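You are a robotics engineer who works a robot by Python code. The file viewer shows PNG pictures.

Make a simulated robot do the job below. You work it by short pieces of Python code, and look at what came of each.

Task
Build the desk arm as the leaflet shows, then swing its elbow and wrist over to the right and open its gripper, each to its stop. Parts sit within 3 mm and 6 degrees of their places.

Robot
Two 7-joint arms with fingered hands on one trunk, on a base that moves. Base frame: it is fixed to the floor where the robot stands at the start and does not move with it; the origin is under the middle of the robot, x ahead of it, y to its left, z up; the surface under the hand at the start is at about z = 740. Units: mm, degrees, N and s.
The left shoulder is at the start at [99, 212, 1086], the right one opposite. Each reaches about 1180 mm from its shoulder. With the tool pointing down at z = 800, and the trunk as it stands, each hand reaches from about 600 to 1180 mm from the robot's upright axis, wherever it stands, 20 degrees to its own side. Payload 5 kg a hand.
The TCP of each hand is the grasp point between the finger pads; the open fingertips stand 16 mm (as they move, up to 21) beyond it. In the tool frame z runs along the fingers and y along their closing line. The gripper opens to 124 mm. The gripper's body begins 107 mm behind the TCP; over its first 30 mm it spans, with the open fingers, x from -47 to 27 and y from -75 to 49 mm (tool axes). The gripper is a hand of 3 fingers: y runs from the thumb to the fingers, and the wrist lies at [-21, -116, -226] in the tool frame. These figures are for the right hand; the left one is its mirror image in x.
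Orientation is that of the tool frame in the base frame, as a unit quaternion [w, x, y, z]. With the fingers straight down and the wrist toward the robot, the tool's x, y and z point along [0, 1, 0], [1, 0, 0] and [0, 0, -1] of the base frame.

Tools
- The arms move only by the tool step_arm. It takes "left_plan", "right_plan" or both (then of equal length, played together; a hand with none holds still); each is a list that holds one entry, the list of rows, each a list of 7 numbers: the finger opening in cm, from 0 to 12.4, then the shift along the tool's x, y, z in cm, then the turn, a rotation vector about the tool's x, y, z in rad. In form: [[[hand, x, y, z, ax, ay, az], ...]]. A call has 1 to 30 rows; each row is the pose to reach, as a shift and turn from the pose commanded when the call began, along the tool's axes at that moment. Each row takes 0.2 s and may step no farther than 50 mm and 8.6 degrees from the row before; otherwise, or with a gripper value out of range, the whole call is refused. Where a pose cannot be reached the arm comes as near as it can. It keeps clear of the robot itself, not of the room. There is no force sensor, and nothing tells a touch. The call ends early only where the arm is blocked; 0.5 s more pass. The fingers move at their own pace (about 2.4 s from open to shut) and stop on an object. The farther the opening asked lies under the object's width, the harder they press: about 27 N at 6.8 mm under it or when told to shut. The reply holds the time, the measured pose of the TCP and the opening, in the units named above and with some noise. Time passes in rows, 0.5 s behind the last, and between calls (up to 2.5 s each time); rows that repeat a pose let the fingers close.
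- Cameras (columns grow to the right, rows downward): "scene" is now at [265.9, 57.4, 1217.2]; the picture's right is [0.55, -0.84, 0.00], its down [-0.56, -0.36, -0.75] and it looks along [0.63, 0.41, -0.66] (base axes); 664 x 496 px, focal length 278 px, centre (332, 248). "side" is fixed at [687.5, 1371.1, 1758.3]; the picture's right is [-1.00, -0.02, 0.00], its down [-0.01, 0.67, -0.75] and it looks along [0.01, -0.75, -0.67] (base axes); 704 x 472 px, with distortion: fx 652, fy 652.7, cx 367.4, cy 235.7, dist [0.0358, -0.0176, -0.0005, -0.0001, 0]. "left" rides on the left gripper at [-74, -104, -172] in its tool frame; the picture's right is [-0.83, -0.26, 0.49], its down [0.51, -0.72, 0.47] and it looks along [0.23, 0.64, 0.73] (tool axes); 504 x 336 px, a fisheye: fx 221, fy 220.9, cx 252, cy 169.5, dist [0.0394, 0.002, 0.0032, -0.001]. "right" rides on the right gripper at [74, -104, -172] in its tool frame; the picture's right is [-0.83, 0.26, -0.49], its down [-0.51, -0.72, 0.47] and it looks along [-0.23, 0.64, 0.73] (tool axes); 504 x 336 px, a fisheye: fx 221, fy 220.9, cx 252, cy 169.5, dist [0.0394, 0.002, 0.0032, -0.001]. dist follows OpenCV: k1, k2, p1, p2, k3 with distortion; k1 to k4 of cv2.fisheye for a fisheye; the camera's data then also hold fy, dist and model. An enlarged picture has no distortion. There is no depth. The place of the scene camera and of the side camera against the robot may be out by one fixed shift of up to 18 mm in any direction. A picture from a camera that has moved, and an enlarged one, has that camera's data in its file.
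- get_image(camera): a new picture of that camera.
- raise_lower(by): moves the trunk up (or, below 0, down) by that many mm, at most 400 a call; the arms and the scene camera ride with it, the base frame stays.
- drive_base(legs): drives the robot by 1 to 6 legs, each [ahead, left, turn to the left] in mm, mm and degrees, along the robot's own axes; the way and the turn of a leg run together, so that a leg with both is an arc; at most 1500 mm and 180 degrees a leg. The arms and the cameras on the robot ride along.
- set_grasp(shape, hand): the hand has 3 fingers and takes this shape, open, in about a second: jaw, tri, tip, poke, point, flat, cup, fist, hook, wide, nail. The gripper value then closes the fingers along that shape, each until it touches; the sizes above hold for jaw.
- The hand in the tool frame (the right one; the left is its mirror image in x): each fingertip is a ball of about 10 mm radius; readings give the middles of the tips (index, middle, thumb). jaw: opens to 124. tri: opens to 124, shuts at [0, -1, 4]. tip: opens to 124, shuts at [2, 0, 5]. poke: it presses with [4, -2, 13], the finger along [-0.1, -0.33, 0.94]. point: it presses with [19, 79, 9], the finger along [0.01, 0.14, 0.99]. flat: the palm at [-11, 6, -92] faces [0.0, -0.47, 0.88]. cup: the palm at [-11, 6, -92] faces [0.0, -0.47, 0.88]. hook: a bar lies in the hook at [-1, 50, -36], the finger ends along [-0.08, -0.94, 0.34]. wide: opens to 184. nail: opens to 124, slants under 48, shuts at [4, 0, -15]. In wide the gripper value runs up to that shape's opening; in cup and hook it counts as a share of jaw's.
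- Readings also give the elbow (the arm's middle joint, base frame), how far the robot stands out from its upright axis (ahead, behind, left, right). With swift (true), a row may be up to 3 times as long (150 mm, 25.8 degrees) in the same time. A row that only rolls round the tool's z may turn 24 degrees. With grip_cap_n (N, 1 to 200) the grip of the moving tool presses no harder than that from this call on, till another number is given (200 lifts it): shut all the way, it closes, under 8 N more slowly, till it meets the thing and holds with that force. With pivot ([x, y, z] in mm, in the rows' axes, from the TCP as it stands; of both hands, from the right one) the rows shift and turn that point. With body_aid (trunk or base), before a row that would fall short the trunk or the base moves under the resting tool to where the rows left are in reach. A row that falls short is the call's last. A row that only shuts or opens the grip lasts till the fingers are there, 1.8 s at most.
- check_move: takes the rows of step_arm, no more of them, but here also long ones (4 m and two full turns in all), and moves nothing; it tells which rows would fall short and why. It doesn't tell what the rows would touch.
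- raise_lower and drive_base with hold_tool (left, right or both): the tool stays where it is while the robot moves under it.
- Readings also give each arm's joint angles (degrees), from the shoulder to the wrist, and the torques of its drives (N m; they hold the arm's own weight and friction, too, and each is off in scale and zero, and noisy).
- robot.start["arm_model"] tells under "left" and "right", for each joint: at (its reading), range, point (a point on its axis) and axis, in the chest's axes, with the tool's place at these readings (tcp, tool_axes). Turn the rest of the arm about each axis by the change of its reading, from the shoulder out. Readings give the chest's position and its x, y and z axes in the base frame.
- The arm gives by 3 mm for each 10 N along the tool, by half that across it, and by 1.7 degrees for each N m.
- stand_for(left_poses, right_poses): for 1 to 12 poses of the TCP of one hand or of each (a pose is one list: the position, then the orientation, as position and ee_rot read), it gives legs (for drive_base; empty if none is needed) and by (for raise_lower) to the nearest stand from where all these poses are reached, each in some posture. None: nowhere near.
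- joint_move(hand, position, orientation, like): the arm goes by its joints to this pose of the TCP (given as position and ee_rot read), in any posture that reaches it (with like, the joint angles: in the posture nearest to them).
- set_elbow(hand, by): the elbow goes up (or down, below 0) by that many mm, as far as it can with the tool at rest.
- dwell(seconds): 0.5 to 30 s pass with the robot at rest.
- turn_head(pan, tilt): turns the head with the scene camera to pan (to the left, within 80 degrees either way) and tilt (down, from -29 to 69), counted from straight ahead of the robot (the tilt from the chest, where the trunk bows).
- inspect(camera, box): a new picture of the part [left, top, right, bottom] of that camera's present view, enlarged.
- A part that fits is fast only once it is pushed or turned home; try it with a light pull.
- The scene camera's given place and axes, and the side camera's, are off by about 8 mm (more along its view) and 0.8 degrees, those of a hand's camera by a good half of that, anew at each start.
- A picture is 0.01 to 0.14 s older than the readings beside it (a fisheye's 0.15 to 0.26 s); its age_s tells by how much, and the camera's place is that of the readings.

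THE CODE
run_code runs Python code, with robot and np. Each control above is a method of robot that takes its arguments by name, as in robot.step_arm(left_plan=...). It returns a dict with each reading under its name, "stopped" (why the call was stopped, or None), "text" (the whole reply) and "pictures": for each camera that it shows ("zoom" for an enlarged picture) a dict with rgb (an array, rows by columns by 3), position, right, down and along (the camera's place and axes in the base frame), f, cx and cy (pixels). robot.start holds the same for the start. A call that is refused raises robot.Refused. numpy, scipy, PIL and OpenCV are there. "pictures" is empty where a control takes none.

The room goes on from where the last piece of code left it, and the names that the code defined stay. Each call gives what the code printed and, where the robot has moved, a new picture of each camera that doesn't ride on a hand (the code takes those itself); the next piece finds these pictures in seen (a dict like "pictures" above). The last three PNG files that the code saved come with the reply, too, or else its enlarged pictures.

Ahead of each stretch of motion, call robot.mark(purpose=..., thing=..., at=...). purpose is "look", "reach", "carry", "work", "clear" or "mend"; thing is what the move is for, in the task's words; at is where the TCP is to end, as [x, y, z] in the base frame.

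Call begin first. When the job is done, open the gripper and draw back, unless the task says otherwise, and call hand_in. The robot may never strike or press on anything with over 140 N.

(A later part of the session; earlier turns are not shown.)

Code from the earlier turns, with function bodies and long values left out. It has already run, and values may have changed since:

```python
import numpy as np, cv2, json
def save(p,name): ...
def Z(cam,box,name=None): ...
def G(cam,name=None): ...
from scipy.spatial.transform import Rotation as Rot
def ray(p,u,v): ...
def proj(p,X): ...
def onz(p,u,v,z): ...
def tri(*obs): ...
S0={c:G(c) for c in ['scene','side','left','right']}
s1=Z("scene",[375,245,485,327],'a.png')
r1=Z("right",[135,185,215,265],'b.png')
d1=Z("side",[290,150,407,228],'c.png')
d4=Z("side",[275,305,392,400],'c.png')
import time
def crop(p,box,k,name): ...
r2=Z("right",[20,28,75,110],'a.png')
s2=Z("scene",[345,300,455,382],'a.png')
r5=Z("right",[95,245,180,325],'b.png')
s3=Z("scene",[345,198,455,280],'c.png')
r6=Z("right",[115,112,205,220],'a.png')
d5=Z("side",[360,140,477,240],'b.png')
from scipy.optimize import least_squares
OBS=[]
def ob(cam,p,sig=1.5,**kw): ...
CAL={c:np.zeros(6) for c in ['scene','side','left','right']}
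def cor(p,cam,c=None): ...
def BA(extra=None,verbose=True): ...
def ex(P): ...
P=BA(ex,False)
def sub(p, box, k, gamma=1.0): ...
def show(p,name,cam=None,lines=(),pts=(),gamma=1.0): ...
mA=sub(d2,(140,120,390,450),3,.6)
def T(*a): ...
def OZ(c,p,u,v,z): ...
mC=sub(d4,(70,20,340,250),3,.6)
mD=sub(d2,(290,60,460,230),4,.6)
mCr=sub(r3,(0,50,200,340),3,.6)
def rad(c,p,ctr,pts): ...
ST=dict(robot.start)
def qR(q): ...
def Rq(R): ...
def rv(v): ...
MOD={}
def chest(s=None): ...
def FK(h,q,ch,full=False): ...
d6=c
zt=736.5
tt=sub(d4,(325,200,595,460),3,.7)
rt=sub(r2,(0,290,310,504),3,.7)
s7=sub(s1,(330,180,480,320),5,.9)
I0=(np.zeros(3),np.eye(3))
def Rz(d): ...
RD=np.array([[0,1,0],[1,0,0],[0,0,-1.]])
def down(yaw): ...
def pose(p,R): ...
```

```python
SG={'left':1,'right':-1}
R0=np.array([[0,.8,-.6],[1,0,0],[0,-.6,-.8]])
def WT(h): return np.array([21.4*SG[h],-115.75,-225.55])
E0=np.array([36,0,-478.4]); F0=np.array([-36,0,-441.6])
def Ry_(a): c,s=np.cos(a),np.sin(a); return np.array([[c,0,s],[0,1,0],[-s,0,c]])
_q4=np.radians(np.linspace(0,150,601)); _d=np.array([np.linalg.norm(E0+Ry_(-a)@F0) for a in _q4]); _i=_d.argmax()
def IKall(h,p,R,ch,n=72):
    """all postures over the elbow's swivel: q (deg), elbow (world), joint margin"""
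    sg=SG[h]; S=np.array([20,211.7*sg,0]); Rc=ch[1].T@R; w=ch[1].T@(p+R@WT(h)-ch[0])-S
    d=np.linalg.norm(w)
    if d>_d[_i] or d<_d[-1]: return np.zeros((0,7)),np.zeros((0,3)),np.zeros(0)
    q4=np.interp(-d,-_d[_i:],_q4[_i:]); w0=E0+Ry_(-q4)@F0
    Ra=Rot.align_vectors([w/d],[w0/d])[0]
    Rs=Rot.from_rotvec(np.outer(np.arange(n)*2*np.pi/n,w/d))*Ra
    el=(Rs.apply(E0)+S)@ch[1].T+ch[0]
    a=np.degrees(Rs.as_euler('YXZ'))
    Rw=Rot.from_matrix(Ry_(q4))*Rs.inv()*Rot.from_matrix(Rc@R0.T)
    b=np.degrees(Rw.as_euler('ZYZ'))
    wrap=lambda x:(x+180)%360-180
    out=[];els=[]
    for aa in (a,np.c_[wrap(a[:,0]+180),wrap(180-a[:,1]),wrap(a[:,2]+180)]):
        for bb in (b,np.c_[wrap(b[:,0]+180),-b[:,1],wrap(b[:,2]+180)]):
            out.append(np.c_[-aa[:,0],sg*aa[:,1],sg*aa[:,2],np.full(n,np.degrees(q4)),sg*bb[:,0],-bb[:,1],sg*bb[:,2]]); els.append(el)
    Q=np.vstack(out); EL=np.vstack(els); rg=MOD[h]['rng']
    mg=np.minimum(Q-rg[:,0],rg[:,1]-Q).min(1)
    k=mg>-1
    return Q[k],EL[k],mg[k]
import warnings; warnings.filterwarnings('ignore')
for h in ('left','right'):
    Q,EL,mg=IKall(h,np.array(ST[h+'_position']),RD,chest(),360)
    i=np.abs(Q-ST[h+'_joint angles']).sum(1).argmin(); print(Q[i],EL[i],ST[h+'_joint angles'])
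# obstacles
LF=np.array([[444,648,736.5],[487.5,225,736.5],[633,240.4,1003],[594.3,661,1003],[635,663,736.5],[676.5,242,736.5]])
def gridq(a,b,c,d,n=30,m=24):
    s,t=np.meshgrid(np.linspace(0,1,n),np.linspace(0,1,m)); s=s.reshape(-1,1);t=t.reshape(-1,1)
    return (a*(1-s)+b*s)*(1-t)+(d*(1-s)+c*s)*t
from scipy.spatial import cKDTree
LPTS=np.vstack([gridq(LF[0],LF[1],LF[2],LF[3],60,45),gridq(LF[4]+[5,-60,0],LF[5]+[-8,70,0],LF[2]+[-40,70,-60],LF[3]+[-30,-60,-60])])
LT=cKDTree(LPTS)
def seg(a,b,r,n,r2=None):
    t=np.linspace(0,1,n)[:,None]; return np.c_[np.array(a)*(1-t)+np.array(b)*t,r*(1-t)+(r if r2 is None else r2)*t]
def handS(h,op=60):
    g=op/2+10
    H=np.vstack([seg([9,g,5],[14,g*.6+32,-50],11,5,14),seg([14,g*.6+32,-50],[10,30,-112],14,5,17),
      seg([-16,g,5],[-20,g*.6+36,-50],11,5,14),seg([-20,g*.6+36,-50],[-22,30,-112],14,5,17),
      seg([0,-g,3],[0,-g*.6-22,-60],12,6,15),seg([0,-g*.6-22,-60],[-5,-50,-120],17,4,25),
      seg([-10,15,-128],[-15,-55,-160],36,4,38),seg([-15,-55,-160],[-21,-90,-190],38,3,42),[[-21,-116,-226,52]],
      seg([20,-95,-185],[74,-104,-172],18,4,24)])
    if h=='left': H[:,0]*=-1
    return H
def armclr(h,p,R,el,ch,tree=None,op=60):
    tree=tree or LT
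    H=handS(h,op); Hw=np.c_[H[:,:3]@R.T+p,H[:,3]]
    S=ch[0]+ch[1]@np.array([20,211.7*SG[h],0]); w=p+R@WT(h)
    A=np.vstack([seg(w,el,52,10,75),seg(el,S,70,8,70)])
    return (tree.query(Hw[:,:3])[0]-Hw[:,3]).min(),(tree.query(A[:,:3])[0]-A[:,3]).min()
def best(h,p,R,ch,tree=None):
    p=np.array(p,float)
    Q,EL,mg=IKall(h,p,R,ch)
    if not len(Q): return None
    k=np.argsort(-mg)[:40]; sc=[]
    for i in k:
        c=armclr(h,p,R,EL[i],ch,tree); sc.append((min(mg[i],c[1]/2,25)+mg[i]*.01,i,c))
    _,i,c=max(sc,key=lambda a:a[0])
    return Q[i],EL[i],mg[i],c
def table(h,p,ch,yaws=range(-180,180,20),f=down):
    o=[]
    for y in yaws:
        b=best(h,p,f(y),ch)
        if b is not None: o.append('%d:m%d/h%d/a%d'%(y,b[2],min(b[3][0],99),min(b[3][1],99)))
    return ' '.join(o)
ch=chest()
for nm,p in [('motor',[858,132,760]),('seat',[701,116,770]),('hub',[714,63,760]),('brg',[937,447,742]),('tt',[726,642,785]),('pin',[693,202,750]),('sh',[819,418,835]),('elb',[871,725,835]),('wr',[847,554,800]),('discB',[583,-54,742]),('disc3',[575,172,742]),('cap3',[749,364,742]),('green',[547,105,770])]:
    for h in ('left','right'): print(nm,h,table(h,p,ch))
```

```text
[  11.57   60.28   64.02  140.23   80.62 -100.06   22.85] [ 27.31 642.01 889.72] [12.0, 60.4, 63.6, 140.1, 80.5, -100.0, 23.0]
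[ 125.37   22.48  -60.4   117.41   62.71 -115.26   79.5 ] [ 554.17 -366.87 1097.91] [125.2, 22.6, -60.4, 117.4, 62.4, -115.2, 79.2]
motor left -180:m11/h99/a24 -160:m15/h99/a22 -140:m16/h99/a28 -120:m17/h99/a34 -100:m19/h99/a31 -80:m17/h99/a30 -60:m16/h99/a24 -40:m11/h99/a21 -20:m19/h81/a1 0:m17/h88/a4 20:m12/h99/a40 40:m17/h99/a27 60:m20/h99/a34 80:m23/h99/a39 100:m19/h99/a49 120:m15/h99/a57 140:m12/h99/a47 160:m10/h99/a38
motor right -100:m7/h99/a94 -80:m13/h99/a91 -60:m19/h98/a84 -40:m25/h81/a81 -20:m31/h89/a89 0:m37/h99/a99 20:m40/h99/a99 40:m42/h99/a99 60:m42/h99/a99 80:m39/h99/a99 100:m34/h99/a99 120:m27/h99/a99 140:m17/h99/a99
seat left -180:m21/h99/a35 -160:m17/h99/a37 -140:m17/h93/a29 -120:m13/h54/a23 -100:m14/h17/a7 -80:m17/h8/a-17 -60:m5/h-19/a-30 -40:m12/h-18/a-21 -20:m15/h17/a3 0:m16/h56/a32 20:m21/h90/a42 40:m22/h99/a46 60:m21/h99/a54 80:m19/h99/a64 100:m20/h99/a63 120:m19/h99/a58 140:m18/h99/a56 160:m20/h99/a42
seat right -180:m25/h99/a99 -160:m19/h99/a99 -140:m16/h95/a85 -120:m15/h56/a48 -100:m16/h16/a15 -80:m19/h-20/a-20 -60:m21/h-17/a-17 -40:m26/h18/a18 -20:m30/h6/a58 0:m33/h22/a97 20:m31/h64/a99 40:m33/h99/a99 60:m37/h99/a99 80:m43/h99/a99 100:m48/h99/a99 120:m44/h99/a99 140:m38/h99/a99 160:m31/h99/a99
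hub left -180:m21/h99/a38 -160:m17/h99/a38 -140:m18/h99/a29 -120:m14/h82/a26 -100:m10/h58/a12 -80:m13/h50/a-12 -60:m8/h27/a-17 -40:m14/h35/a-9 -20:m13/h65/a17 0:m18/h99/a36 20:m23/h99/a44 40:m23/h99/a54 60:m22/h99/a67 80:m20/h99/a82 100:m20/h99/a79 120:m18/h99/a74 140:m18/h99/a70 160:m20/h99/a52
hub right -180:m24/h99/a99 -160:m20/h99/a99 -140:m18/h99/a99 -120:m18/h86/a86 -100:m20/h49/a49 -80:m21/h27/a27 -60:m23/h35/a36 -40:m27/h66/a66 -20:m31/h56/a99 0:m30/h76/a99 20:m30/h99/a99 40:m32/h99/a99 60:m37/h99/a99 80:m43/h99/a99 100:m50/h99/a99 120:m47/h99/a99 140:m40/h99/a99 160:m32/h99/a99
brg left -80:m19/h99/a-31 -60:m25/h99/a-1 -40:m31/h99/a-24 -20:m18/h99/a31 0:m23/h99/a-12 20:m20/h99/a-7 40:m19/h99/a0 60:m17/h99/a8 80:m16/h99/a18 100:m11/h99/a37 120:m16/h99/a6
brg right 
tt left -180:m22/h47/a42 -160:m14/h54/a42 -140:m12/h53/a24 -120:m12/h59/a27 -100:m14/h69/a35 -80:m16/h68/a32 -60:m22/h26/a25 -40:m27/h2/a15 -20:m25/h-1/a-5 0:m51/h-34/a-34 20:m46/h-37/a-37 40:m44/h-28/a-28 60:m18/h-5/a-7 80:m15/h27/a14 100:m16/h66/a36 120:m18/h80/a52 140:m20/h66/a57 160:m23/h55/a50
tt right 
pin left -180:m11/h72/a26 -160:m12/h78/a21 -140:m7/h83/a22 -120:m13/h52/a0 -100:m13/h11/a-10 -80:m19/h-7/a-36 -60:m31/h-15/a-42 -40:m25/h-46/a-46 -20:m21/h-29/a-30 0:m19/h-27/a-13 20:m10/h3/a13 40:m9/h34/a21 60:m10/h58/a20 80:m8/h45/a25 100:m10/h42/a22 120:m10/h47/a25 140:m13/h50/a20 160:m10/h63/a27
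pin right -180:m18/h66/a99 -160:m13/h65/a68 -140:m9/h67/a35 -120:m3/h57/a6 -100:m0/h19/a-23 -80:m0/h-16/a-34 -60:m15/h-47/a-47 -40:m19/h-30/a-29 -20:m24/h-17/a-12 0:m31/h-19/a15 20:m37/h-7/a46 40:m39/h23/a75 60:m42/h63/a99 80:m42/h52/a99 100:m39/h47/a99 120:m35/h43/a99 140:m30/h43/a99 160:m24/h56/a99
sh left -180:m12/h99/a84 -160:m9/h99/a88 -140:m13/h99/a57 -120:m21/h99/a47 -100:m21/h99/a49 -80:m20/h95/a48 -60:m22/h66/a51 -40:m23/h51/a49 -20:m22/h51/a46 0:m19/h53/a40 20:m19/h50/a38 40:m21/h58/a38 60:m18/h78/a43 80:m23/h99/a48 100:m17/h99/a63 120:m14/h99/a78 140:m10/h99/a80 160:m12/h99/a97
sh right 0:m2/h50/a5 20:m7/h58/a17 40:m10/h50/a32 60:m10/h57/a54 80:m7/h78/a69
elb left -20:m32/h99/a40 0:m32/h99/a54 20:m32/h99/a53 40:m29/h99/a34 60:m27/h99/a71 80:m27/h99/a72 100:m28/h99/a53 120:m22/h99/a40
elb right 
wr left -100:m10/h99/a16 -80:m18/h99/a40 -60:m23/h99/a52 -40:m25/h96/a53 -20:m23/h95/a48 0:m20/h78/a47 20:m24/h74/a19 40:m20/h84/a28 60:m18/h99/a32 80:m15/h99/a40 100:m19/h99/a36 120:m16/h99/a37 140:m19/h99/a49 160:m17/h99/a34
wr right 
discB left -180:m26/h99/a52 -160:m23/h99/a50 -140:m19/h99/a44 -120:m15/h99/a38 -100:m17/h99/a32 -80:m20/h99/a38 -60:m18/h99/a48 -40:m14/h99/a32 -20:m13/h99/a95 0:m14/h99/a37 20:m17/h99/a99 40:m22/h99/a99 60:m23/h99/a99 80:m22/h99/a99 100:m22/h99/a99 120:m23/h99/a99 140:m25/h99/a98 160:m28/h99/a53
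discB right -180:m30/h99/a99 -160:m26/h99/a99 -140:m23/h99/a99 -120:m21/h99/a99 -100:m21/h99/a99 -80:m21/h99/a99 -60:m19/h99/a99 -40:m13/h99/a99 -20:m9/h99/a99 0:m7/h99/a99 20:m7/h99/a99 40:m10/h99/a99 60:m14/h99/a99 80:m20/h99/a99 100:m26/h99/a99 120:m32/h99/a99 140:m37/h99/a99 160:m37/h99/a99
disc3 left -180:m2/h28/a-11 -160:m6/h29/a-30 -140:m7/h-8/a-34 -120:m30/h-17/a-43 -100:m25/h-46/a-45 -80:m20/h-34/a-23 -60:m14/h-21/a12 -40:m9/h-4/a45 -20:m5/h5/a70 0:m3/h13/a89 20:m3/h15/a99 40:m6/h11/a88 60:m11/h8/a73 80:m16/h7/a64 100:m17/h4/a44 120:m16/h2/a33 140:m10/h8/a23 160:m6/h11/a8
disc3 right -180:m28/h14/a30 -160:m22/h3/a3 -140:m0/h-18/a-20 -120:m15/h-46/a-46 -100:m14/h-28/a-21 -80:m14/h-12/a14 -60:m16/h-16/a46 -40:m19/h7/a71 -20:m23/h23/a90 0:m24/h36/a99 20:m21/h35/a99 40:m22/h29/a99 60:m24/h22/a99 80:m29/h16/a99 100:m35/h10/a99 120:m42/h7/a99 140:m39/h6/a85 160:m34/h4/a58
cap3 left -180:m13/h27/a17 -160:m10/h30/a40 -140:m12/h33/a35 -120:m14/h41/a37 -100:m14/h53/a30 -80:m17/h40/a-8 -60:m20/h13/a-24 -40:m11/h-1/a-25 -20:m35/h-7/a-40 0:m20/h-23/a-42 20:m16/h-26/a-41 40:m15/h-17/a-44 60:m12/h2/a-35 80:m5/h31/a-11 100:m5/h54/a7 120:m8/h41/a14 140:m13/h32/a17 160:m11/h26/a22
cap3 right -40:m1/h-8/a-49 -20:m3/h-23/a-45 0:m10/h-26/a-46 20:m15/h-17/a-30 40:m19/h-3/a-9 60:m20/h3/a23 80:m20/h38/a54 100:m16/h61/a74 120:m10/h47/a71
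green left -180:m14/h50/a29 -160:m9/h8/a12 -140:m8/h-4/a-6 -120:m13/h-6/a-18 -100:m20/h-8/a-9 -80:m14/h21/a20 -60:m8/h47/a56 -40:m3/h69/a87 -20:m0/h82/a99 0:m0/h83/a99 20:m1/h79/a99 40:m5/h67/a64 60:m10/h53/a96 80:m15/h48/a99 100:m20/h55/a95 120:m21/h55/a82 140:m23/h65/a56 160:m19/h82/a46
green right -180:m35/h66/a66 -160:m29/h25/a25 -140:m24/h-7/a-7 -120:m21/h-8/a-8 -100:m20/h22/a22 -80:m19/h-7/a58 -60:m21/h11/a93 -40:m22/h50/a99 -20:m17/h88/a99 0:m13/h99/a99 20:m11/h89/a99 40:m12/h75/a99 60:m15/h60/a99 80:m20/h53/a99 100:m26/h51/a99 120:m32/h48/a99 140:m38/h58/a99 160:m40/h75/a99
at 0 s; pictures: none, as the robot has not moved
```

```python
YAW=13.7
Fv=Rz(YAW)@[1,0,0]; Lv=Rz(YAW)@[0,1,0]; UP=np.array([0,0,1.])
def level(phi):
    a=np.radians(phi); y=-np.cos(a)*Lv-np.sin(a)*UP
    return np.stack([np.cross(y,Fv),y,Fv],1)
HUB=np.array([714,63.5,0])
chs={'now':chest(),'up150':(np.array([30,0,1248.]),Ry_(np.radians(20))),'up280':(np.array([-30,0,1380.]),Ry_(0))}
for k,c in chs.items():
    print('==',k)
    for z in (850,960,1068,1119):
        for h in ('left','right'): print('level',z,h,table(h,HUB-Fv*28+UP*z,c,range(-180,180,30),level))
    for z in (900,1015,1095,1130,1190):
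        for h in ('left','right'): print('down',z,h,table(h,HUB+UP*z,c,[-166,-76,14,104]))
```

```text
== now
level 850 left -180:m19/h99/a99 -150:m26/h99/a99 -120:m30/h99/a99 -90:m26/h99/a99 -60:m19/h99/a97 -30:m13/h86/a86 0:m8/h86/a99 30:m6/h77/a99 60:m8/h99/a99 90:m13/h99/a99 120:m14/h99/a99 150:m13/h99/a99
level 850 right -180:m14/h99/a99 -150:m19/h99/a99 -120:m24/h99/a99 -90:m27/h99/a99 -60:m29/h77/a99 -30:m29/h84/a93 0:m26/h89/a88 30:m22/h99/a99 60:m17/h99/a99 90:m13/h99/a99 120:m11/h99/a99 150:m11/h99/a99
level 960 left -180:m16/h99/a99 -150:m24/h99/a99 -120:m21/h99/a99 -90:m16/h99/a99 -60:m10/h99/a99 -30:m5/h99/a99 0:m1/h99/a99 30:m2/h99/a99 60:m5/h99/a99 90:m11/h99/a99 120:m12/h99/a99 150:m9/h99/a99
level 960 right -180:m9/h99/a99 -150:m11/h99/a99 -120:m15/h99/a99 -90:m18/h99/a99 -60:m20/h99/a99 -30:m20/h99/a99 0:m19/h99/a99 30:m14/h99/a99 60:m14/h99/a99 90:m10/h99/a99 120:m8/h99/a99 150:m8/h99/a99
level 1068 left -180:m13/h99/a99 -150:m20/h99/a84 -120:m15/h99/a98 -90:m10/h99/a99 -60:m4/h99/a99 -30:m0/h99/a99 0:m0/h99/a99 30:m2/h99/a99 60:m7/h99/a39 90:m12/h99/a99 120:m9/h99/a99 150:m4/h99/a99
level 1068 right -180:m7/h99/a99 -150:m7/h99/a99 -120:m9/h99/a99 -90:m12/h99/a99 -60:m14/h99/a99 -30:m16/h99/a99 0:m16/h99/a99 30:m8/h99/a99 60:m14/h99/a99 90:m12/h99/a99 120:m10/h99/a99 150:m8/h99/a99
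level 1119 left -180:m11/h99/a94 -150:m18/h99/a63 -120:m14/h99/a55 -90:m8/h99/a99 -60:m3/h99/a99 -30:m0/h99/a99 0:m0/h99/a99 30:m3/h99/a99 60:m9/h99/a99 90:m14/h99/a99 120:m5/h99/a99 150:m2/h99/a99
level 1119 right -180:m7/h99/a99 -150:m7/h99/a99 -120:m8/h99/a99 -90:m10/h99/a99 -60:m12/h99/a99 -30:m15/h99/a99 0:m14/h99/a99 30:m6/h99/a99 60:m15/h99/a99 90:m14/h99/a99 120:m11/h99/a99 150:m9/h99/a99
down 900 left -166:m21/h99/a99 -76:m37/h93/a51 14:m23/h99/a99 104:m12/h99/a99
down 900 right -166:m17/h99/a99 -76:m15/h92/a92 14:m29/h99/a99 104:m45/h99/a99
down 1015 left -166:m14/h99/a99 -76:m40/h99/a91 14:m22/h99/a99 104:m5/h99/a99
down 1015 right -166:m9/h99/a99 -76:m8/h99/a99 14:m29/h99/a99 104:m38/h99/a99
down 1095 left -166:m8/h99/a99 -76:m35/h99/a99 14:m17/h99/a99 104:m1/h99/a99
down 1095 right -166:m3/h99/a99 -76:m3/h99/a99 14:m26/h99/a99 104:m33/h99/a99
down 1130 left -166:m6/h99/a99 -76:m32/h99/a99 14:m15/h99/a99
down 1130 right -166:m0/h99/a99 -76:m2/h99/a99 14:m24/h99/a99 104:m31/h99/a99
down 1190 left -166:m1/h99/a99 -76:m29/h99/a99 14:m13/h99/a99
down 1190 right 14:m22/h99/a99 104:m27/h99/a99
== up150
level 850 left -180:m21/h99/a99 -150:m25/h99/a99 -120:m32/h99/a99 -90:m43/h99/a95 -60:m42/h99/a86 -30:m34/h86/a81 0:m27/h86/a99 30:m23/h77/a99 60:m24/h99/a99 90:m28/h99/a99 120:m21/h99/a99 150:m20/h99/a99
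level 850 right -180:m34/h99/a99 -150:m40/h99/a99 -120:m47/h99/a99 -90:m48/h99/a99 -60:m40/h77/a99 -30:m34/h84/a93 0:m31/h89/a88 30:m29/h99/a99 60:m25/h99/a99 90:m28/h99/a99 120:m26/h99/a99 150:m29/h99/a99
level 960 left -180:m20/h99/a99 -150:m26/h99/a99 -120:m34/h99/a99 -90:m36/h99/a99 -60:m29/h99/a99 -30:m22/h99/a99 0:m17/h99/a99 30:m15/h99/a99 60:m16/h99/a99 90:m21/h99/a99 120:m17/h99/a99 150:m17/h99/a99
level 960 right -180:m24/h99/a99 -150:m29/h99/a99 -120:m34/h99/a99 -90:m38/h99/a99 -60:m39/h99/a99 -30:m35/h99/a99 0:m29/h99/a99 30:m26/h99/a99 60:m22/h99/a99 90:m21/h99/a99 120:m19/h99/a99 150:m20/h99/a99
level 1068 left -180:m18/h99/a99 -150:m26/h99/a99 -120:m31/h99/a99 -90:m26/h99/a99 -60:m20/h99/a99 -30:m14/h99/a99 0:m10/h99/a99 30:m9/h99/a99 60:m12/h99/a99 90:m18/h99/a99 120:m18/h99/a99 150:m12/h99/a99
level 1068 right -180:m17/h99/a99 -150:m21/h99/a99 -120:m24/h99/a99 -90:m27/h99/a99 -60:m29/h99/a99 -30:m29/h99/a99 0:m25/h99/a99 30:m19/h99/a99 60:m20/h99/a99 90:m17/h99/a99 120:m15/h99/a99 150:m15/h99/a99
level 1119 left -180:m17/h99/a99 -150:m25/h99/a99 -120:m27/h99/a99 -90:m22/h99/a99 -60:m16/h99/a99 -30:m11/h99/a99 0:m8/h99/a99 30:m8/h99/a99 60:m12/h99/a99 90:m17/h99/a99 120:m19/h99/a99 150:m11/h99/a99
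level 1119 right -180:m15/h99/a99 -150:m18/h99/a99 -120:m21/h99/a99 -90:m24/h99/a99 -60:m25/h99/a99 -30:m26/h99/a99 0:m23/h99/a99 30:m17/h99/a99 60:m19/h99/a99 90:m17/h99/a99 120:m15/h99/a99 150:m14/h99/a99
down 900 left -166:m25/h99/a99 -76:m47/h93/a53 14:m32/h99/a99 104:m18/h99/a99
down 900 right -166:m18/h99/a99 -76:m22/h92/a92 14:m38/h99/a99 104:m48/h99/a99
down 1015 left -166:m21/h99/a99 -76:m46/h99/a99 14:m31/h99/a99 104:m16/h99/a99
down 1015 right -166:m14/h99/a99 -76:m21/h99/a99 14:m36/h99/a99 104:m47/h99/a99
down 1095 left -166:m17/h99/a99 -76:m46/h99/a99 14:m31/h99/a99 104:m15/h99/a99
down 1095 right -166:m9/h99/a99 -76:m20/h99/a99 14:m37/h99/a99 104:m46/h99/a99
down 1130 left -166:m15/h99/a99 -76:m47/h99/a99 14:m32/h99/a99 104:m13/h99/a99
down 1130 right -166:m7/h99/a99 -76:m20/h99/a99 14:m38/h99/a99 104:m45/h99/a99
down 1190 left -166:m11/h99/a99 -76:m47/h99/a99 14:m29/h99/a99 104:m11/h99/a99
down 1190 right -166:m3/h99/a99 -76:m17/h99/a99 14:m39/h99/a99 104:m42/h99/a99
== up280
level 850 left -180:m21/h99/a99 -150:m22/h99/a99 -120:m25/h99/a99 -90:m34/h99/a99 -60:m44/h99/a86 -30:m54/h86/a80 0:m50/h86/a99 30:m45/h77/a99 60:m44/h99/a99 90:m40/h99/a99 120:m30/h99/a99 150:m23/h99/a99
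level 850 right -180:m55/h99/a99 -150:m51/h99/a99 -120:m45/h99/a99 -90:m37/h99/a99 -60:m32/h77/a99 -30:m30/h84/a93 0:m30/h89/a88 30:m31/h99/a99 60:m40/h99/a99 90:m47/h99/a99 120:m47/h99/a99 150:m51/h99/a99
level 960 left -180:m21/h99/a99 -150:m25/h99/a99 -120:m31/h99/a99 -90:m40/h99/a99 -60:m50/h99/a99 -30:m44/h99/a99 0:m37/h99/a99 30:m33/h99/a99 60:m33/h99/a99 90:m32/h99/a99 120:m24/h99/a99 150:m21/h99/a99
level 960 right -180:m44/h99/a99 -150:m51/h99/a99 -120:m52/h99/a99 -90:m45/h99/a99 -60:m38/h99/a99 -30:m33/h99/a99 0:m31/h99/a99 30:m30/h99/a99 60:m31/h99/a99 90:m37/h99/a99 120:m36/h99/a99 150:m39/h99/a99
level 1068 left -180:m20/h99/a99 -150:m26/h99/a99 -120:m34/h99/a99 -90:m44/h99/a99 -60:m40/h99/a99 -30:m32/h99/a99 0:m27/h99/a99 30:m24/h99/a99 60:m26/h99/a99 90:m29/h99/a99 120:m20/h99/a99 150:m18/h99/a99
level 1068 right -180:m34/h99/a99 -150:m39/h99/a99 -120:m45/h99/a99 -90:m48/h99/a99 -60:m41/h99/a99 -30:m35/h99/a99 0:m30/h99/a99 30:m28/h99/a99 60:m28/h99/a99 90:m30/h99/a99 120:m28/h99/a99 150:m30/h99/a99
level 1119 left -180:m19/h99/a99 -150:m26/h99/a99 -120:m34/h99/a99 -90:m41/h99/a99 -60:m34/h99/a99 -30:m28/h99/a99 0:m23/h99/a99 30:m21/h99/a99 60:m23/h99/a99 90:m28/h99/a99 120:m18/h99/a99 150:m16/h99/a99
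level 1119 right -180:m30/h99/a99 -150:m35/h99/a99 -120:m39/h99/a99 -90:m43/h99/a99 -60:m43/h99/a99 -30:m35/h99/a99 0:m29/h99/a99 30:m25/h99/a99 60:m27/h99/a99 90:m27/h99/a99 120:m26/h99/a99 150:m27/h99/a99
down 900 left -166:m21/h99/a99 -76:m57/h93/a88 14:m42/h99/a99 104:m21/h99/a99
down 900 right -76:m21/h92/a92 14:m46/h99/a99 104:m40/h99/a99
down 1015 left -166:m20/h99/a99 -76:m59/h99/a99 14:m40/h99/a99 104:m17/h99/a99
down 1015 right -166:m10/h99/a99 -76:m22/h99/a99 14:m48/h99/a99 104:m43/h99/a99
down 1095 left -166:m17/h99/a99 -76:m57/h99/a99 14:m39/h99/a99 104:m17/h99/a99
down 1095 right -166:m8/h99/a99 -76:m21/h99/a99 14:m46/h99/a99 104:m44/h99/a99
down 1130 left -166:m17/h99/a99 -76:m56/h99/a99 14:m39/h99/a99 104:m15/h99/a99
down 1130 right -166:m6/h99/a99 -76:m21/h99/a99 14:m45/h99/a99 104:m44/h99/a99
down 1190 left -166:m13/h99/a99 -76:m53/h99/a99 14:m38/h99/a99 104:m15/h99/a99
down 1190 right -166:m4/h99/a99 -76:m20/h99/a99 14:m45/h99/a99 104:m44/h99/a99
at 0 s; pictures: none, as the robot has not moved
```

```python
def circ(c,r,n=UP,k=40):
    n=np.array(n,float);n/=np.linalg.norm(n); a=np.cross(n,[0.3,0.5,0.81]);a/=np.linalg.norm(a);b=np.cross(n,a)
    t=np.linspace(0,2*np.pi,k)[:,None]; return np.array(c)+r*(np.cos(t)*a+np.sin(t)*b)
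big=Z("side",[330,0,704,330])
big=sub(big,(0,0,704,474),1.6)
L=[];cp=cor(big,'side')['position']
for h in ('left','right'):
    p,R,pts,axs=FK(h,ST[h+'_joint angles'],chest(),True)
    H=handS(h,124); Hw=np.c_[H[:,:3]@R.T+p,H[:,3]]
    A=np.vstack([Hw,seg(pts[5],pts[3],52,6,75)])
    L+=[circ(s[:3],s[3],s[:3]-cp) for s in A]
show(big,'a.png','side',L)
```

```text
at 0 s; pictures: a.png
```

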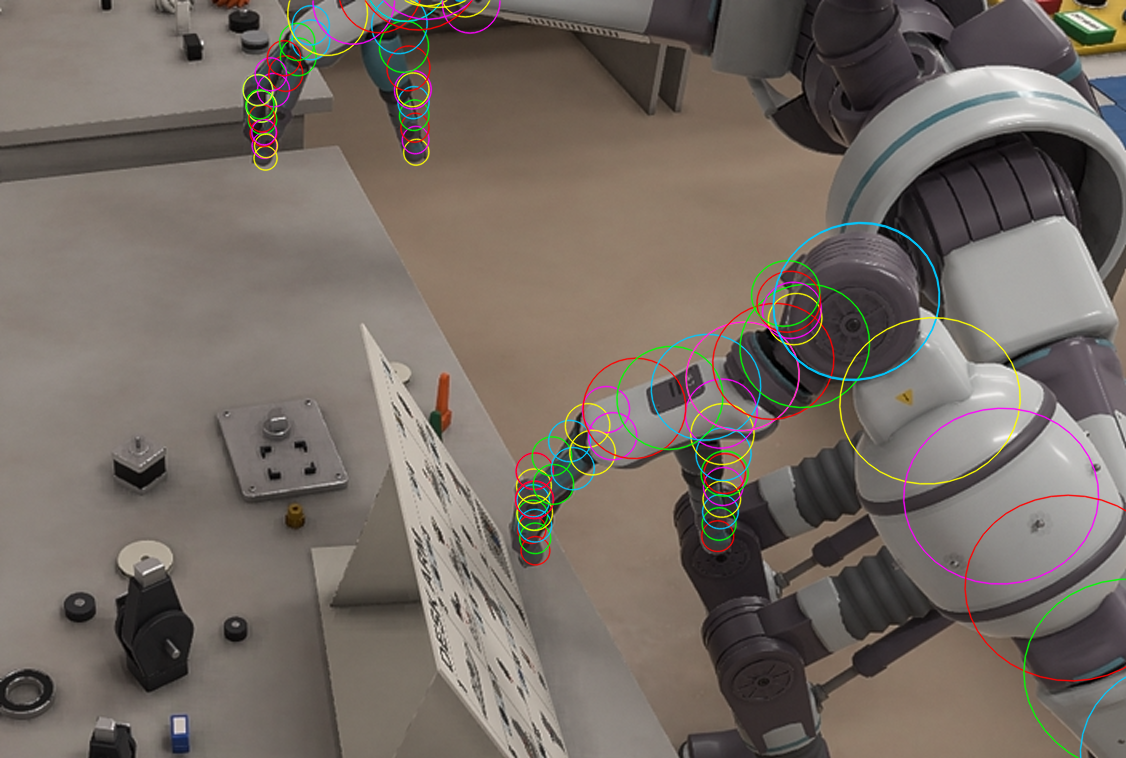

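```python
def armS(h,p,R,el,ch):
    S=ch[0]+ch[1]@np.array([20,211.7*SG[h],0]); w=p+R@WT(h)
    F=seg(w,el,0,12); F[:,3]=np.interp(np.linspace(0,443,12),[0,60,110,170,250,300,443],[52,55,75,88,72,65,68])
    return np.vstack([F,seg(el,S,70,8,70)])
def armclr(h,p,R,el,ch,tree=None,op=60):
    tree=tree or LT
    H=handS(h,op); Hw=np.c_[H[:,:3]@R.T+p,H[:,3]]; A=armS(h,p,R,el,ch)
    return (tree.query(Hw[:,:3])[0]-Hw[:,3]).min(),(tree.query(A[:,:3])[0]-A[:,3]).min()
def best(h,p,R,ch,tree=None):
    p=np.array(p,float); Q,EL,mg=IKall(h,p,R,ch,48)
    if not len(Q): return None
    sc=[]
    for i in range(len(Q)):
        c=armclr(h,p,R,EL[i],ch,tree); sc.append((min(mg[i],c[1]/3,25)+mg[i]*.01,i,c))
    _,i,c=max(sc,key=lambda a:a[0]); return Q[i],EL[i],mg[i],c
CMD={h:[np.array(ST[h+'_position'],float),RD.copy(),12.4] for h in ('left','right')}
def upd(r):
    global ST
    for k,v in r.items():
        if k not in('pictures','text'): ST[k]=v
def meas(h): return np.array(ST[h+'_position'],float),qR(ST[h+'_ee_rot'])
def rvec(R): return Rot.from_matrix(R).as_rotvec()
def path(h,wps,sm=2.0,start=None):
    """wps: (pos,R,grip_cm,mm_per_row[,deg_per_row]); None keeps the value before"""
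    p0,R0_,g0=start or CMD[h]; D=20
    Ps=[p0];Qs=[Rot.from_matrix(R0_).as_quat()];Gs=[g0]
    for w in wps:
        p=p0 if w[0] is None else np.array(w[0],float); R=R0_ if w[1] is None else w[1]; g=g0 if w[2] is None else w[2]
        v=w[3]; wv=w[4] if len(w)>4 else 7.5
        dr=rvec(R@R0_.T); n=max(np.linalg.norm(p-p0)/v,np.degrees(np.linalg.norm(dr))/wv,0.05); N=max(1,int(np.ceil(n*D)))
        for i in range(1,N+1):
            t=i/N; Ps.append(p0+(p-p0)*t); q=Rot.from_matrix(rv(dr*t)@R0_).as_quat()
            Qs.append(q if q@Qs[-1]>0 else -q); Gs.append(g)
        p0,R0_,g0=p,R,g
    A=np.c_[np.array(Ps),np.array(Qs)]; W=max(1,int(sm*D))
    A=np.vstack([np.repeat(A[:1],W-1,0),A,np.repeat(A[-1:],W-1,0)]); Gs=Gs+[Gs[-1]]*(W-1)
    c=np.vstack([np.zeros((1,7)),np.cumsum(A,0)]); A=(c[W:]-c[:-W])/W
    n=int(np.ceil((len(A)-1)/D)); idx=np.round(np.linspace(0,len(A)-1,n+1)).astype(int)[1:]
    return [(A[i,:3],Rot.from_quat(A[i,3:]).as_matrix(),Gs[i]) for i in idx]
def torows(h,pl):
    p0,R0_,_=CMD[h]
    return [[float(g)]+[float(a) for a in (R0_.T@(p-p0))/10]+[float(a) for a in rvec(R0_.T@R)] for p,R,g in pl]
def jac(h,q,ch):
    p,R,pts,axs=FK(h,q,ch,True); return p,R,pts,np.vstack([np.cross(axs,p-pts).T/300,axs.T])
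def sim(h,pl,q=None,ch=None,tree=None,pr=True):
    ch=ch or chest(); q=np.array(ST[h+'_joint angles'] if q is None else q,float); rg=MOD[h]['rng']; out=[]
    for p,R,g in pl:
        for it in range(12):
            pc,Rc,pts,J=jac(h,q,ch); e=np.r_[(p-pc)/300,rvec(R@Rc.T)]
            if np.linalg.norm(e)<1e-3: break
            w=np.ones(7)
            for _ in range(3):
                dq=np.degrees(w*(J.T@np.linalg.solve((J*w)@J.T+1e-4*np.eye(6),e*min(1,.06/np.linalg.norm(e)))))
                bad=((q+dq<rg[:,0]+2)&(dq<0))|((q+dq>rg[:,1]-2)&(dq>0))
                if not (bad&(w>0.01)).any(): break
                w[bad]=1e-4
            q=q+dq
        pc,Rc,pts,J=jac(h,q,ch); c=armclr(h,pc,Rc,pts[3],ch,tree,max(g*10,30))
        out.append((q.copy(),pts[3],np.linalg.norm(p-pc)+np.degrees(np.linalg.norm(rvec(R@Rc.T))),np.minimum(q-rg[:,0],rg[:,1]-q).min(),c[0],c[1]))
    if pr: print(h,len(pl),'rows; end q',out[-1][0].round(),'elbow',out[-1][1].round(),'maxerr %.1f margin %.0f hand %.0f arm %.0f'%(max(o[2] for o in out),min(o[3] for o in out),min(o[4] for o in out),min(o[5] for o in out)))
    return out
def chk(h,pl):
    for i in range(0,1):
        print(robot.check_move(**{h+'_plan':[torows(h,pl[:30] if len(pl)<=30 else [pl[j] for j in np.linspace(0,len(pl)-1,30).astype(int)])]})['text'][:700])
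def rep(h):
    p,R=meas(h); print(h,'t',ST['clock'],'pos',p,'err',p-CMD[h][0],'rot err',np.degrees(rvec(R@CMD[h][1].T)).round(1),'w',ST[h+'_gripper_width'],'\n  q',ST[h+'_joint angles'],'el',ST[h+'_elbow'],'tips',ST[h+'_fingertips'],'\n  tq',ST[h+'_joint torques'],'chest',ST['chest position'])
def run(pls,quiet=False,**kw):
    n=max(len(v) for v in pls.values()); pls={h:v+[v[-1]]*(n-len(v)) for h,v in pls.items()}
    k=int(np.ceil(n/30)); b=np.linspace(0,n,k+1).round().astype(int)
    for i,j in zip(b[:-1],b[1:]):
        r=robot.step_arm(**{h+'_plan':[torows(h,v[i:j])] for h,v in pls.items()},**kw); upd(r)
        for h,v in pls.items(): CMD[h]=[v[j-1][0].copy(),v[j-1][1].copy(),v[j-1][2]]
        if r['stopped']:
            print('STOPPED',r['stopped']); print(r['text'][:600])
            for h in pls: rep(h)
            raise RuntimeError('stopped')
    if not quiet:
        for h in pls: rep(h)
    return r
def mv(h,*wps,sm=2.0,**kw): return run({h:path(h,wps,sm)},**kw)
def grip(h,g,n=1,**kw): return run({h:[(CMD[h][0],CMD[h][1],g)]*n},**kw)
def mark(purpose,thing,at): robot.mark(purpose=purpose,thing=thing,at=[float(a) for a in at])
ch=chest()
for nm,p in [('brg',[937,447,745]),('tt',[726,642,790]),('sh',[819,418,842]),('cap1',[930,614,750]),('servo',[792,498,755]),('palm',[841,632,765])]:
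    for k in ('now','up150'): print(nm,k,table('left',p,chs[k],range(-180,180,30)))
Rm=down(52.2); pm=np.array([858,132.5,850])+Rm@[3,0,0]
pl=path('right',[(pm,Rm,7.0,35)]); sim('right',pl); chk('right',pl)
```

```text
brg now -60:m12/h99/a24 -30:m15/h99/a33 0:m9/h99/a28 30:m10/h99/a25 60:m8/h99/a29 90:m10/h99/a44 120:m7/h99/a21
brg up150 -30:m8/h99/a16 0:m11/h99/a18 30:m7/h99/a24 60:m11/h99/a24 90:m11/h99/a12
tt now -180:m19/h49/a47 -150:m11/h54/a39 -120:m11/h60/a27 -90:m8/h77/a16 -60:m11/h24/a12 -30:m26/h-2/a6 0:m50/h-31/a-31 30:m44/h-31/a-32 60:m14/h-4/a-5 90:m11/h46/a19 120:m10/h82/a36 150:m19/h62/a45
tt up150 -180:m9/h49/a17 -90:m4/h77/a-6 -60:m7/h24/a13 -30:m17/h-2/a8 0:m64/h-31/a-31 30:m58/h-31/a-32 60:m10/h-4/a-5 90:m8/h46/a22 120:m15/h82/a31 150:m18/h62/a38
sh now -180:m12/h99/a95 -150:m10/h99/a68 -120:m16/h99/a57 -90:m18/h99/a83 -60:m17/h67/a69 -30:m16/h50/a48 0:m17/h57/a44 30:m17/h56/a41 60:m14/h82/a39 90:m15/h99/a43 120:m12/h99/a60 150:m9/h99/a93
sh up150 -180:m6/h99/a68 -120:m19/h99/a68 -90:m20/h99/a76 -60:m20/h67/a66 -30:m15/h50/a61 0:m14/h57/a50 30:m21/h56/a42 60:m17/h82/a50 90:m22/h99/a58 120:m19/h99/a73 150:m15/h99/a89
cap1 now -30:m5/h99/a12 0:m12/h99/a24 30:m13/h99/a29 60:m15/h99/a36 90:m13/h99/a34
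cap1 up150 0:m1/h99/a-6 30:m4/h99/a13 60:m8/h99/a17
servo now -180:m11/h84/a44 -150:m10/h88/a35 -120:m13/h98/a32 -90:m11/h99/a29 -60:m5/h70/a12 -30:m4/h49/a-1 0:m0/h19/a-10 30:m4/h19/a-12 60:m4/h48/a-4 90:m7/h99/a8 120:m8/h98/a32 150:m12/h85/a44
servo up150 -90:m7/h99/a6 -60:m7/h70/a3 -30:m0/h49/a-1 0:m1/h19/a-11 30:m3/h19/a-12 60:m0/h48/a1 90:m4/h99/a14 120:m12/h98/a26 150:m9/h85/a31
palm now -60:m4/h99/a10 -30:m3/h99/a10 0:m5/h77/a10 30:m5/h77/a15 60:m11/h99/a20 90:m14/h99/a36 120:m15/h99/a45 150:m6/h99/a17
palm up150 -30:m0/h99/a-5 0:m2/h77/a5 30:m6/h77/a10 60:m9/h99/a16 90:m14/h99/a27 120:m2/h99/a6
right 11 rows; end q [110.  17. -67.  82.  67. -68.   7.] elbow [ 553. -323.  973.] maxerr 0.2 margin 1 hand 137 arm 217
every row is in reach
right fingertips at the last pose, as now bent (base frame): [[892.0, 196.0, 845.0], [913.0, 182.0, 844.0], [812.0, 78.0, 847.0]]
at 0 s; pictures: scene, side
```

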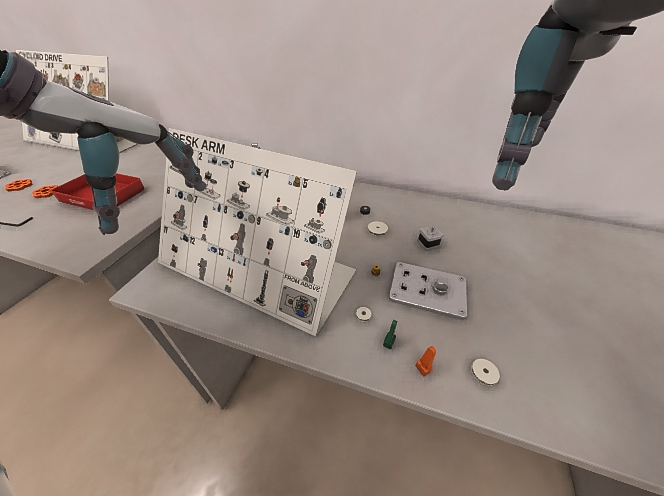

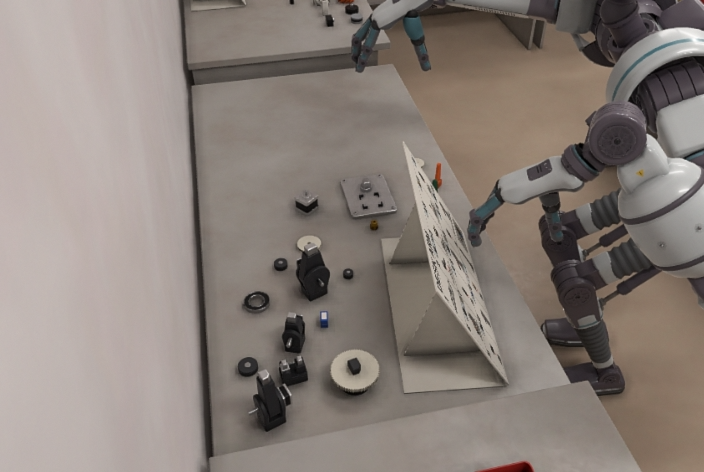

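```python
mark('reach','the parts behind the leaflet',[432,484,1170])
r=robot.raise_lower(by=200,hold_tool='right'); upd(r); print(r['text'])
```

```text
clock: 3.7
left_position: [433.3, 485.6, 1169.3]
left_ee_rot: [-0.001, 0.707, 0.707, -0.002]
left_gripper_width: 123.3
left_shape: jaw
left_fingertips: [[-9.1, 70.2, 4.1], [15.9, 71.5, 4.6], [0.3, -72.1, 1.9]]
left_joint angles: [11.3, 61.1, 50.8, 136.8, 76.2, -102.6, 23.1]
left_joint torques: [7.3, 29.45, 9.85, 1.33, -0.34, 1.36, 0.39]
left_elbow: [39.1, 648.7, 1076.9]
right_position: [651.3, 48.6, 1071.9]
right_ee_rot: [-0.001, 0.707, 0.707, -0.001]
right_gripper_width: 123.3
right_shape: jaw
right_fingertips: [[9.1, 70.4, 4.1], [-15.9, 72.1, 5.0], [0.3, -72.3, 2.4]]
right_joint angles: [101.6, 27.8, -76.2, 118.6, 47.7, -99.2, 81.9]
right_joint torques: [39.21, 0.67, 19.48, 2.9, -1.36, 0.25, 0.24]
right_elbow: [490.4, -403.9, 1206.0]
trunk travel left (down, up): [-475.0, 88.0]
robot x, y, heading: [0.2, 4.6, 0.1]
stands out: [746.0, 260.0, 733.0, 484.0]
chest position: [42.1, -0.7, 1293.1]
chest axes: [[0.9213, 0.0, -0.3888], [0.0, 1.0, -0.0001], [0.3888, 0.0, 0.9213]]
head pan, tilt: [33.1, 41.6]
at 4 s; pictures: scene, side
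```

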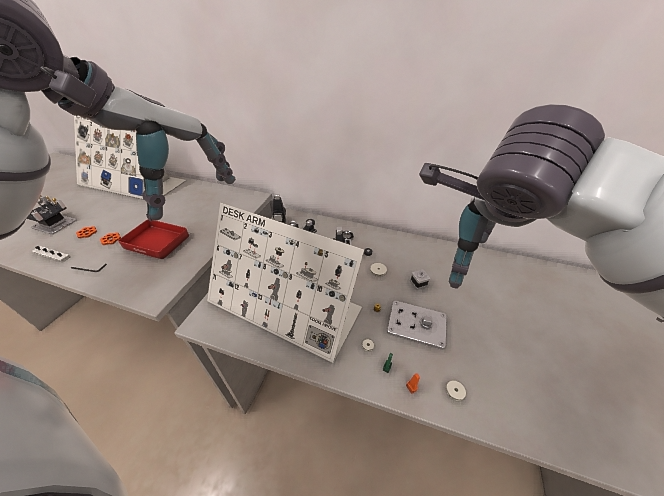

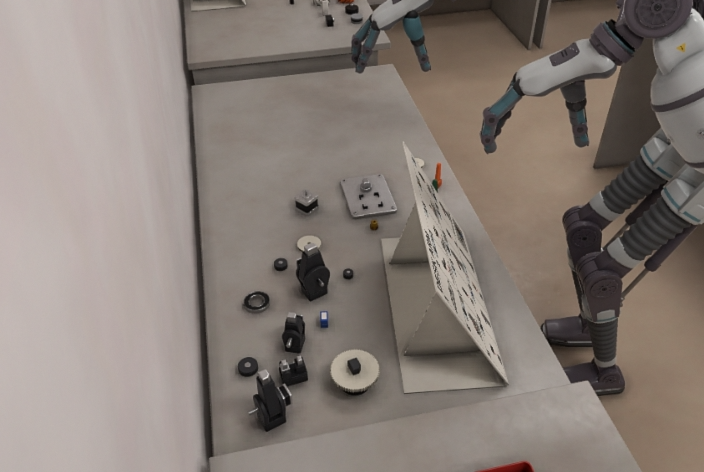

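```python
for h in ('left','right'):
    p,R=meas(h); CMD[h]=[p,R,12.4]
s8=Z("scene",[205,195,315,277],'a.png')
s9=Z("scene",[355,262,470,355],'b.png')
lf=G('left','c.png')
```

```text
at 4 s; pictures: a.png, b.png, c.png
```

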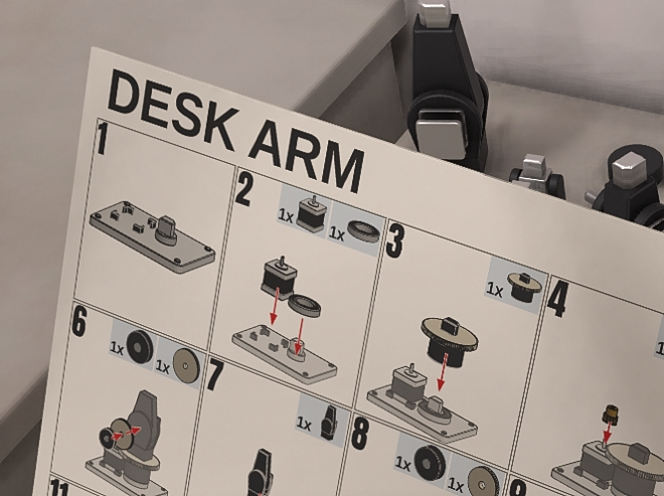

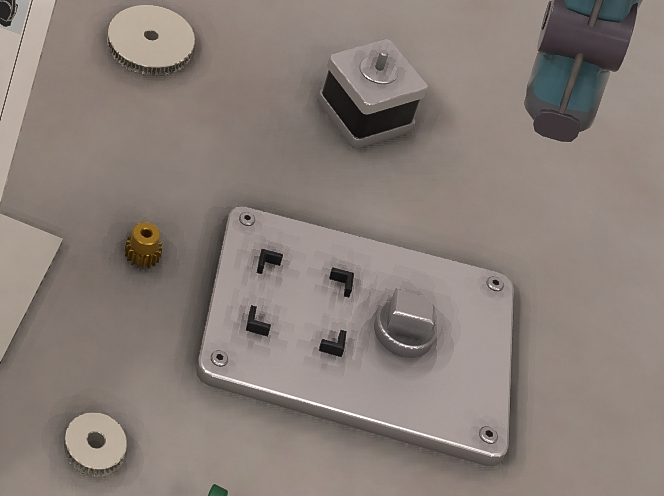

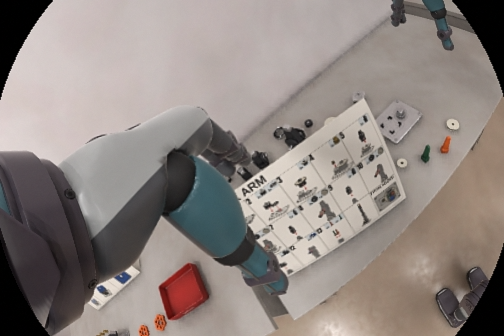

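```python
ob('scene',s9,TL=(247,217),TR=(495,282),BL=(219,357),BR=(489,434),pin=(146,232),mot=(383,52),discA=(151,35),disc3=(96,440),lfbase=(63,239))
ob('scene',s8,lftl=(91,46)); ob('side',d6,sig=1,lftl=(328,283))
SH=np.zeros(3)
def cor(p,cam,c=None,sh=None):
    c=CAL[cam] if c is None else c; sh=SH if sh is None else sh
    R=np.stack([p['right'],p['down'],p['along']],1)
    u_,_,vt=np.linalg.svd(R);R=u_@vt
    R2=R@rv(np.radians(c[3:6]))
    q=dict(p); q['position']=np.array(p['position'])+R@c[:3]+(sh if cam in('scene','side') else 0); q['right'],q['down'],q['along']=R2.T
    return q
def BA(extra=None,verbose=True):
    global SH
    from collections import Counter
    cnt=Counter(o[2] for o in OBS); names=[n for n in cnt if cnt[n]>1]
    use=[o for o in OBS if o[2] in names]; cams=list(CAL)
    pics={}
    for o in use: pics.setdefault((o[0],)+tuple(np.round(o[1]['position'],2)),[]).append(o)
    keys=list(pics)
    X0=[tri(*[(cor(o[1],o[0]),o[3],o[4]) for o in use if o[2]==n])[0] for n in names]
    x0=np.concatenate([np.concatenate([CAL[c] for c in cams]),SH,np.ravel(X0),np.zeros(6*len(keys))])
    sg={'scene':[4,4,7]+[.5]*3,'side':[4,4,7]+[.5]*3,'left':[2.7]*3+[.3]*3,'right':[2.7]*3+[.3]*3}
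    nc=6*len(cams)+3; npn=nc+3*len(names); ni={n:i for i,n in enumerate(names)}
    pre={}
    for k in keys:
        os_=pics[k]; p=os_[0][1]; R=np.stack([p['right'],p['down'],p['along']],1); u_,_,vt=np.linalg.svd(R);R=u_@vt
        D=np.array([R.T@ray(o[1],o[3],o[4])[1] for o in os_]); w=np.array([o[1]['f']/o[5]/max(d[2],.6) for o,d in zip(os_,D)])
        pre[k]=(R,np.array(p['position']),D,w,[ni[o[2]] for o in os_])
    def f(x):
        C={c:x[6*i:6*i+6] for i,c in enumerate(cams)};PP=x[nc:npn].reshape(-1,3); sh=x[nc-3:nc]; r=[]
        for j,k in enumerate(keys):
            R,o,D,w,ix=pre[k]; c=C[k[0]]+x[npn+6*j:npn+6*j+6]
            V=(PP[ix]-(o+R@c[:3]+(sh if k[0] in('scene','side') else 0)))@(R@rv(np.radians(c[3:])))
            V/=np.linalg.norm(V,axis=1)[:,None]; r.append(((V-D)*w[:,None]).ravel())
        for c in cams: r.append(C[c]/sg[c])
        r.append(sh/8); r.append((x[npn:].reshape(-1,6)/([.3]*3+[.08]*3)).ravel())
        if extra: r.append(np.array(extra({n:PP[i] for n,i in ni.items()})))
        return np.concatenate(r)
    s=least_squares(f,x0,loss='soft_l1',f_scale=2)
    for i,c in enumerate(cams): CAL[c]=s.x[6*i:6*i+6]
    SH=s.x[nc-3:nc]
    P={n:s.x[nc+3*i:nc+3*i+3] for i,n in enumerate(names)}
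    if verbose:
        cov=np.sqrt(np.diag(np.linalg.inv(s.jac.T@s.jac)))
        for i,c in enumerate(cams): print(c,CAL[c],cov[6*i:6*i+6])
        print('shift',SH)
        for i,n in enumerate(names):
            if verbose is True or n in verbose: print(n,P[n],cov[nc+3*i:nc+3*i+3])
        oo=[o for k in keys for o in pics[k]]; res=np.linalg.norm(s.fun[:3*len(oo)].reshape(-1,3),axis=1)
        print('rms',np.sqrt((res**2).mean()).round(2),[(o[0],o[2],r.round(1)) for o,r in zip(oo,res) if r>2],'pose dev',np.abs(s.x[npn:].reshape(-1,6)).max(0))
    return P
P=BA(ex,['TL','BR','mot','brg'])
def chat(dx,dy,hd,up=0):
    # chest for a stand; 'up' counts from the present trunk height
    c=np.array([42.1-0.21*up,-0.7,1293+up*.975]); return Rz(hd)@c+[dx,dy,0],Rz(hd)@Ry_(np.radians(22.9-up*0.0665))
tasks={'brg':('left',[937,447,745],down,[0,40,80]),'brgP':('left',[714,63,755],down,[14,194]),'tt':('left',[726,642,790],down,[-153]),'sh':('left',[819,418,842],down,[-55,125]),
 'cap1':('left',[930,614,750],down,[0,40,80]),'elb':('left',[871,725,842],down,[32]),'elbP':('left',[714,63,1020],down,[194]),'wr':('left',[847,554,800],down,[-100,80]),'palm':('left',[841,632,765],down,[19,109]),'servo':('left',[792,498,755],down,[96,-84,186]),
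 'lev1L':('left',HUB-Fv*35+UP*850,level,[180,210]),'lev4L':('left',HUB-Fv*25+UP*1119,level,[180,270]),
 'cap3':('right',[749,364,748],down,[80,100]),'cap2':('right',[899,336,748],down,[20,60]),'green':('right',[547,105,770],down,[0,90]),'lev3':('right',HUB-Fv*30+UP*1068,level,[0,-30]),'fing':('right',HUB+UP*1190,down,[14])}
def evalstand(c):
    o={}
    for k,(h,p,f,ys) in tasks.items():
        bs=[best(h,p,f(y),c) for y in ys]; o[k]=max([min(b[2],b[3][1]/3) for b in bs if b is not None]+[-9])
    return o
t0=time.time()
for st in [(0,0,0,0),(100,100,0,0),(100,150,14,0),(150,150,14,0),(100,200,0,0),(150,200,0,0),(150,100,14,0),(150,150,14,-80),(150,150,14,80)]:
    o=evalstand(chat(*st)); print(st,' '.join('%s %d'%kv for kv in o.items()))
print(time.time()-t0)
```

```text
scene [-0.05  0.85  1.52 -0.25  0.82  0.36] [3.37 3.52 4.68 0.2  0.2  0.16]
side [-0.43  0.44  3.31  0.11  0.02  0.22] [3.56 3.53 6.18 0.18 0.19 0.21]
left [-2.06 -0.2  -3.79 -0.02 -0.19 -0.07] [2.36 2.28 2.75 0.25 0.24 0.22]
right [-0.42  0.52  3.07  0.11 -0.02 -0.16] [2.3  2.19 2.63 0.19 0.22 0.19]
shift [ 1.01 -2.21 -9.18]
TL [737.36 161.38 749.29] [3.1  2.87 3.62]
BR [678.96  10.09 749.29] [2.99 3.17 3.64]
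mot [855.59 133.25 793.43] [3.37 3.   3.48]
brg [934.62 446.77 747.9 ] [3.69 3.34 3.77]
rms 0.44 [] pose dev [0.02 0.01 0.04 0.01 0.01 0.02]
(0, 0, 0, 0) brg 10 brgP 25 tt -9 sh 20 cap1 6 elb 20 elbP 23 wr 16 palm 11 servo 5 lev1L 23 lev4L 24 cap3 6 cap2 -9 green 39 lev3 31 fing 37
(100, 100, 0, 0) brg 23 brgP 21 tt 23 sh 20 cap1 21 elb 22 elbP 32 wr 25 palm 19 servo 23 lev1L 17 lev4L 21 cap3 22 cap2 27 green 22 lev3 14 fing 17
(100, 150, 14, 0) brg 20 brgP 14 tt 17 sh 20 cap1 20 elb 21 elbP 20 wr 25 palm 17 servo 21 lev1L 12 lev4L 27 cap3 25 cap2 40 green 14 lev3 5 fing 9
(150, 150, 14, 0) brg 24 brgP 16 tt 20 sh 22 cap1 23 elb 23 elbP 24 wr 26 palm 21 servo 24 lev1L 13 lev4L 26 cap3 28 cap2 45 green 9 lev3 2 fing 2
(100, 200, 0, 0) brg 27 brgP 20 tt 23 sh 23 cap1 24 elb 23 elbP 30 wr 26 palm 21 servo 25 lev1L 11 lev4L 26 cap3 21 cap2 33 green 20 lev3 9 fing 15
(150, 200, 0, 0) brg 27 brgP 23 tt 25 sh 21 cap1 27 elb 25 elbP 34 wr 26 palm 24 servo 27 lev1L 9 lev4L 25 cap3 25 cap2 39 green 14 lev3 4 fing 8
(150, 100, 14, 0) brg 24 brgP 18 tt 18 sh 22 cap1 22 elb 19 elbP 27 wr 26 palm 20 servo 24 lev1L 16 lev4L 22 cap3 28 cap2 47 green 10 lev3 5 fing 4
(150, 150, 14, -80) brg 23 brgP 17 tt 17 sh 19 cap1 20 elb 19 elbP 24 wr 23 palm 19 servo 23 lev1L 13 lev4L 20 cap3 31 cap2 49 green 0 lev3 -9 fing 5
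(150, 150, 14, 80) brg 24 brgP 17 tt 23 sh 25 cap1 23 elb 25 elbP 23 wr 25 palm 22 servo 25 lev1L 10 lev4L 30 cap3 25 cap2 41 green 19 lev3 12 fing 2
24.073201417922974
at 4 s; pictures: none, as the robot has not moved
```

```python
mark('reach','the motor',[751,138,1072])
r=robot.drive_base(legs=[[100,90,0]]); upd(r); print(r['text'])
for h in ('left','right'):
    p,R=meas(h); CMD[h]=[p,R,12.4]
```

```text
clock: 5.8
left_position: [530.9, 573.6, 1171.0]
left_ee_rot: [0.0, 0.707, 0.707, -0.001]
left_gripper_width: 123.3
left_shape: jaw
left_fingertips: [[-9.1, 70.2, 4.1], [15.9, 71.5, 4.6], [0.3, -72.1, 1.9]]
left_joint angles: [11.4, 61.2, 50.8, 136.7, 76.2, -102.6, 23.1]
left_joint torques: [7.66, 29.63, 9.59, 1.67, -0.51, 1.26, 0.4]
left_elbow: [141.2, 737.7, 1081.4]
right_position: [748.7, 137.7, 1073.0]
right_ee_rot: [0.0, 0.707, 0.707, 0.0]
right_gripper_width: 123.3
right_shape: jaw
right_fingertips: [[9.1, 70.4, 4.1], [-15.9, 72.1, 5.0], [0.3, -72.3, 2.4]]
right_joint angles: [101.7, 27.8, -76.2, 118.6, 47.8, -99.2, 81.9]
right_joint torques: [38.53, 0.49, 19.42, 2.34, -1.53, 0.22, 0.19]
right_elbow: [590.4, -316.0, 1210.7]
trunk travel left (down, up): [-476.0, 88.0]
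robot x, y, heading: [101.1, 87.9, 0.3]
stands out: [746.0, 260.0, 733.0, 485.0]
chest position: [139.6, 89.5, 1291.7]
chest axes: [[0.9215, 0.0001, -0.3884], [0.0, 1.0, 0.0003], [0.3884, -0.0003, 0.9215]]
head pan, tilt: [33.1, 41.6]
at 6 s; pictures: scene, side
```

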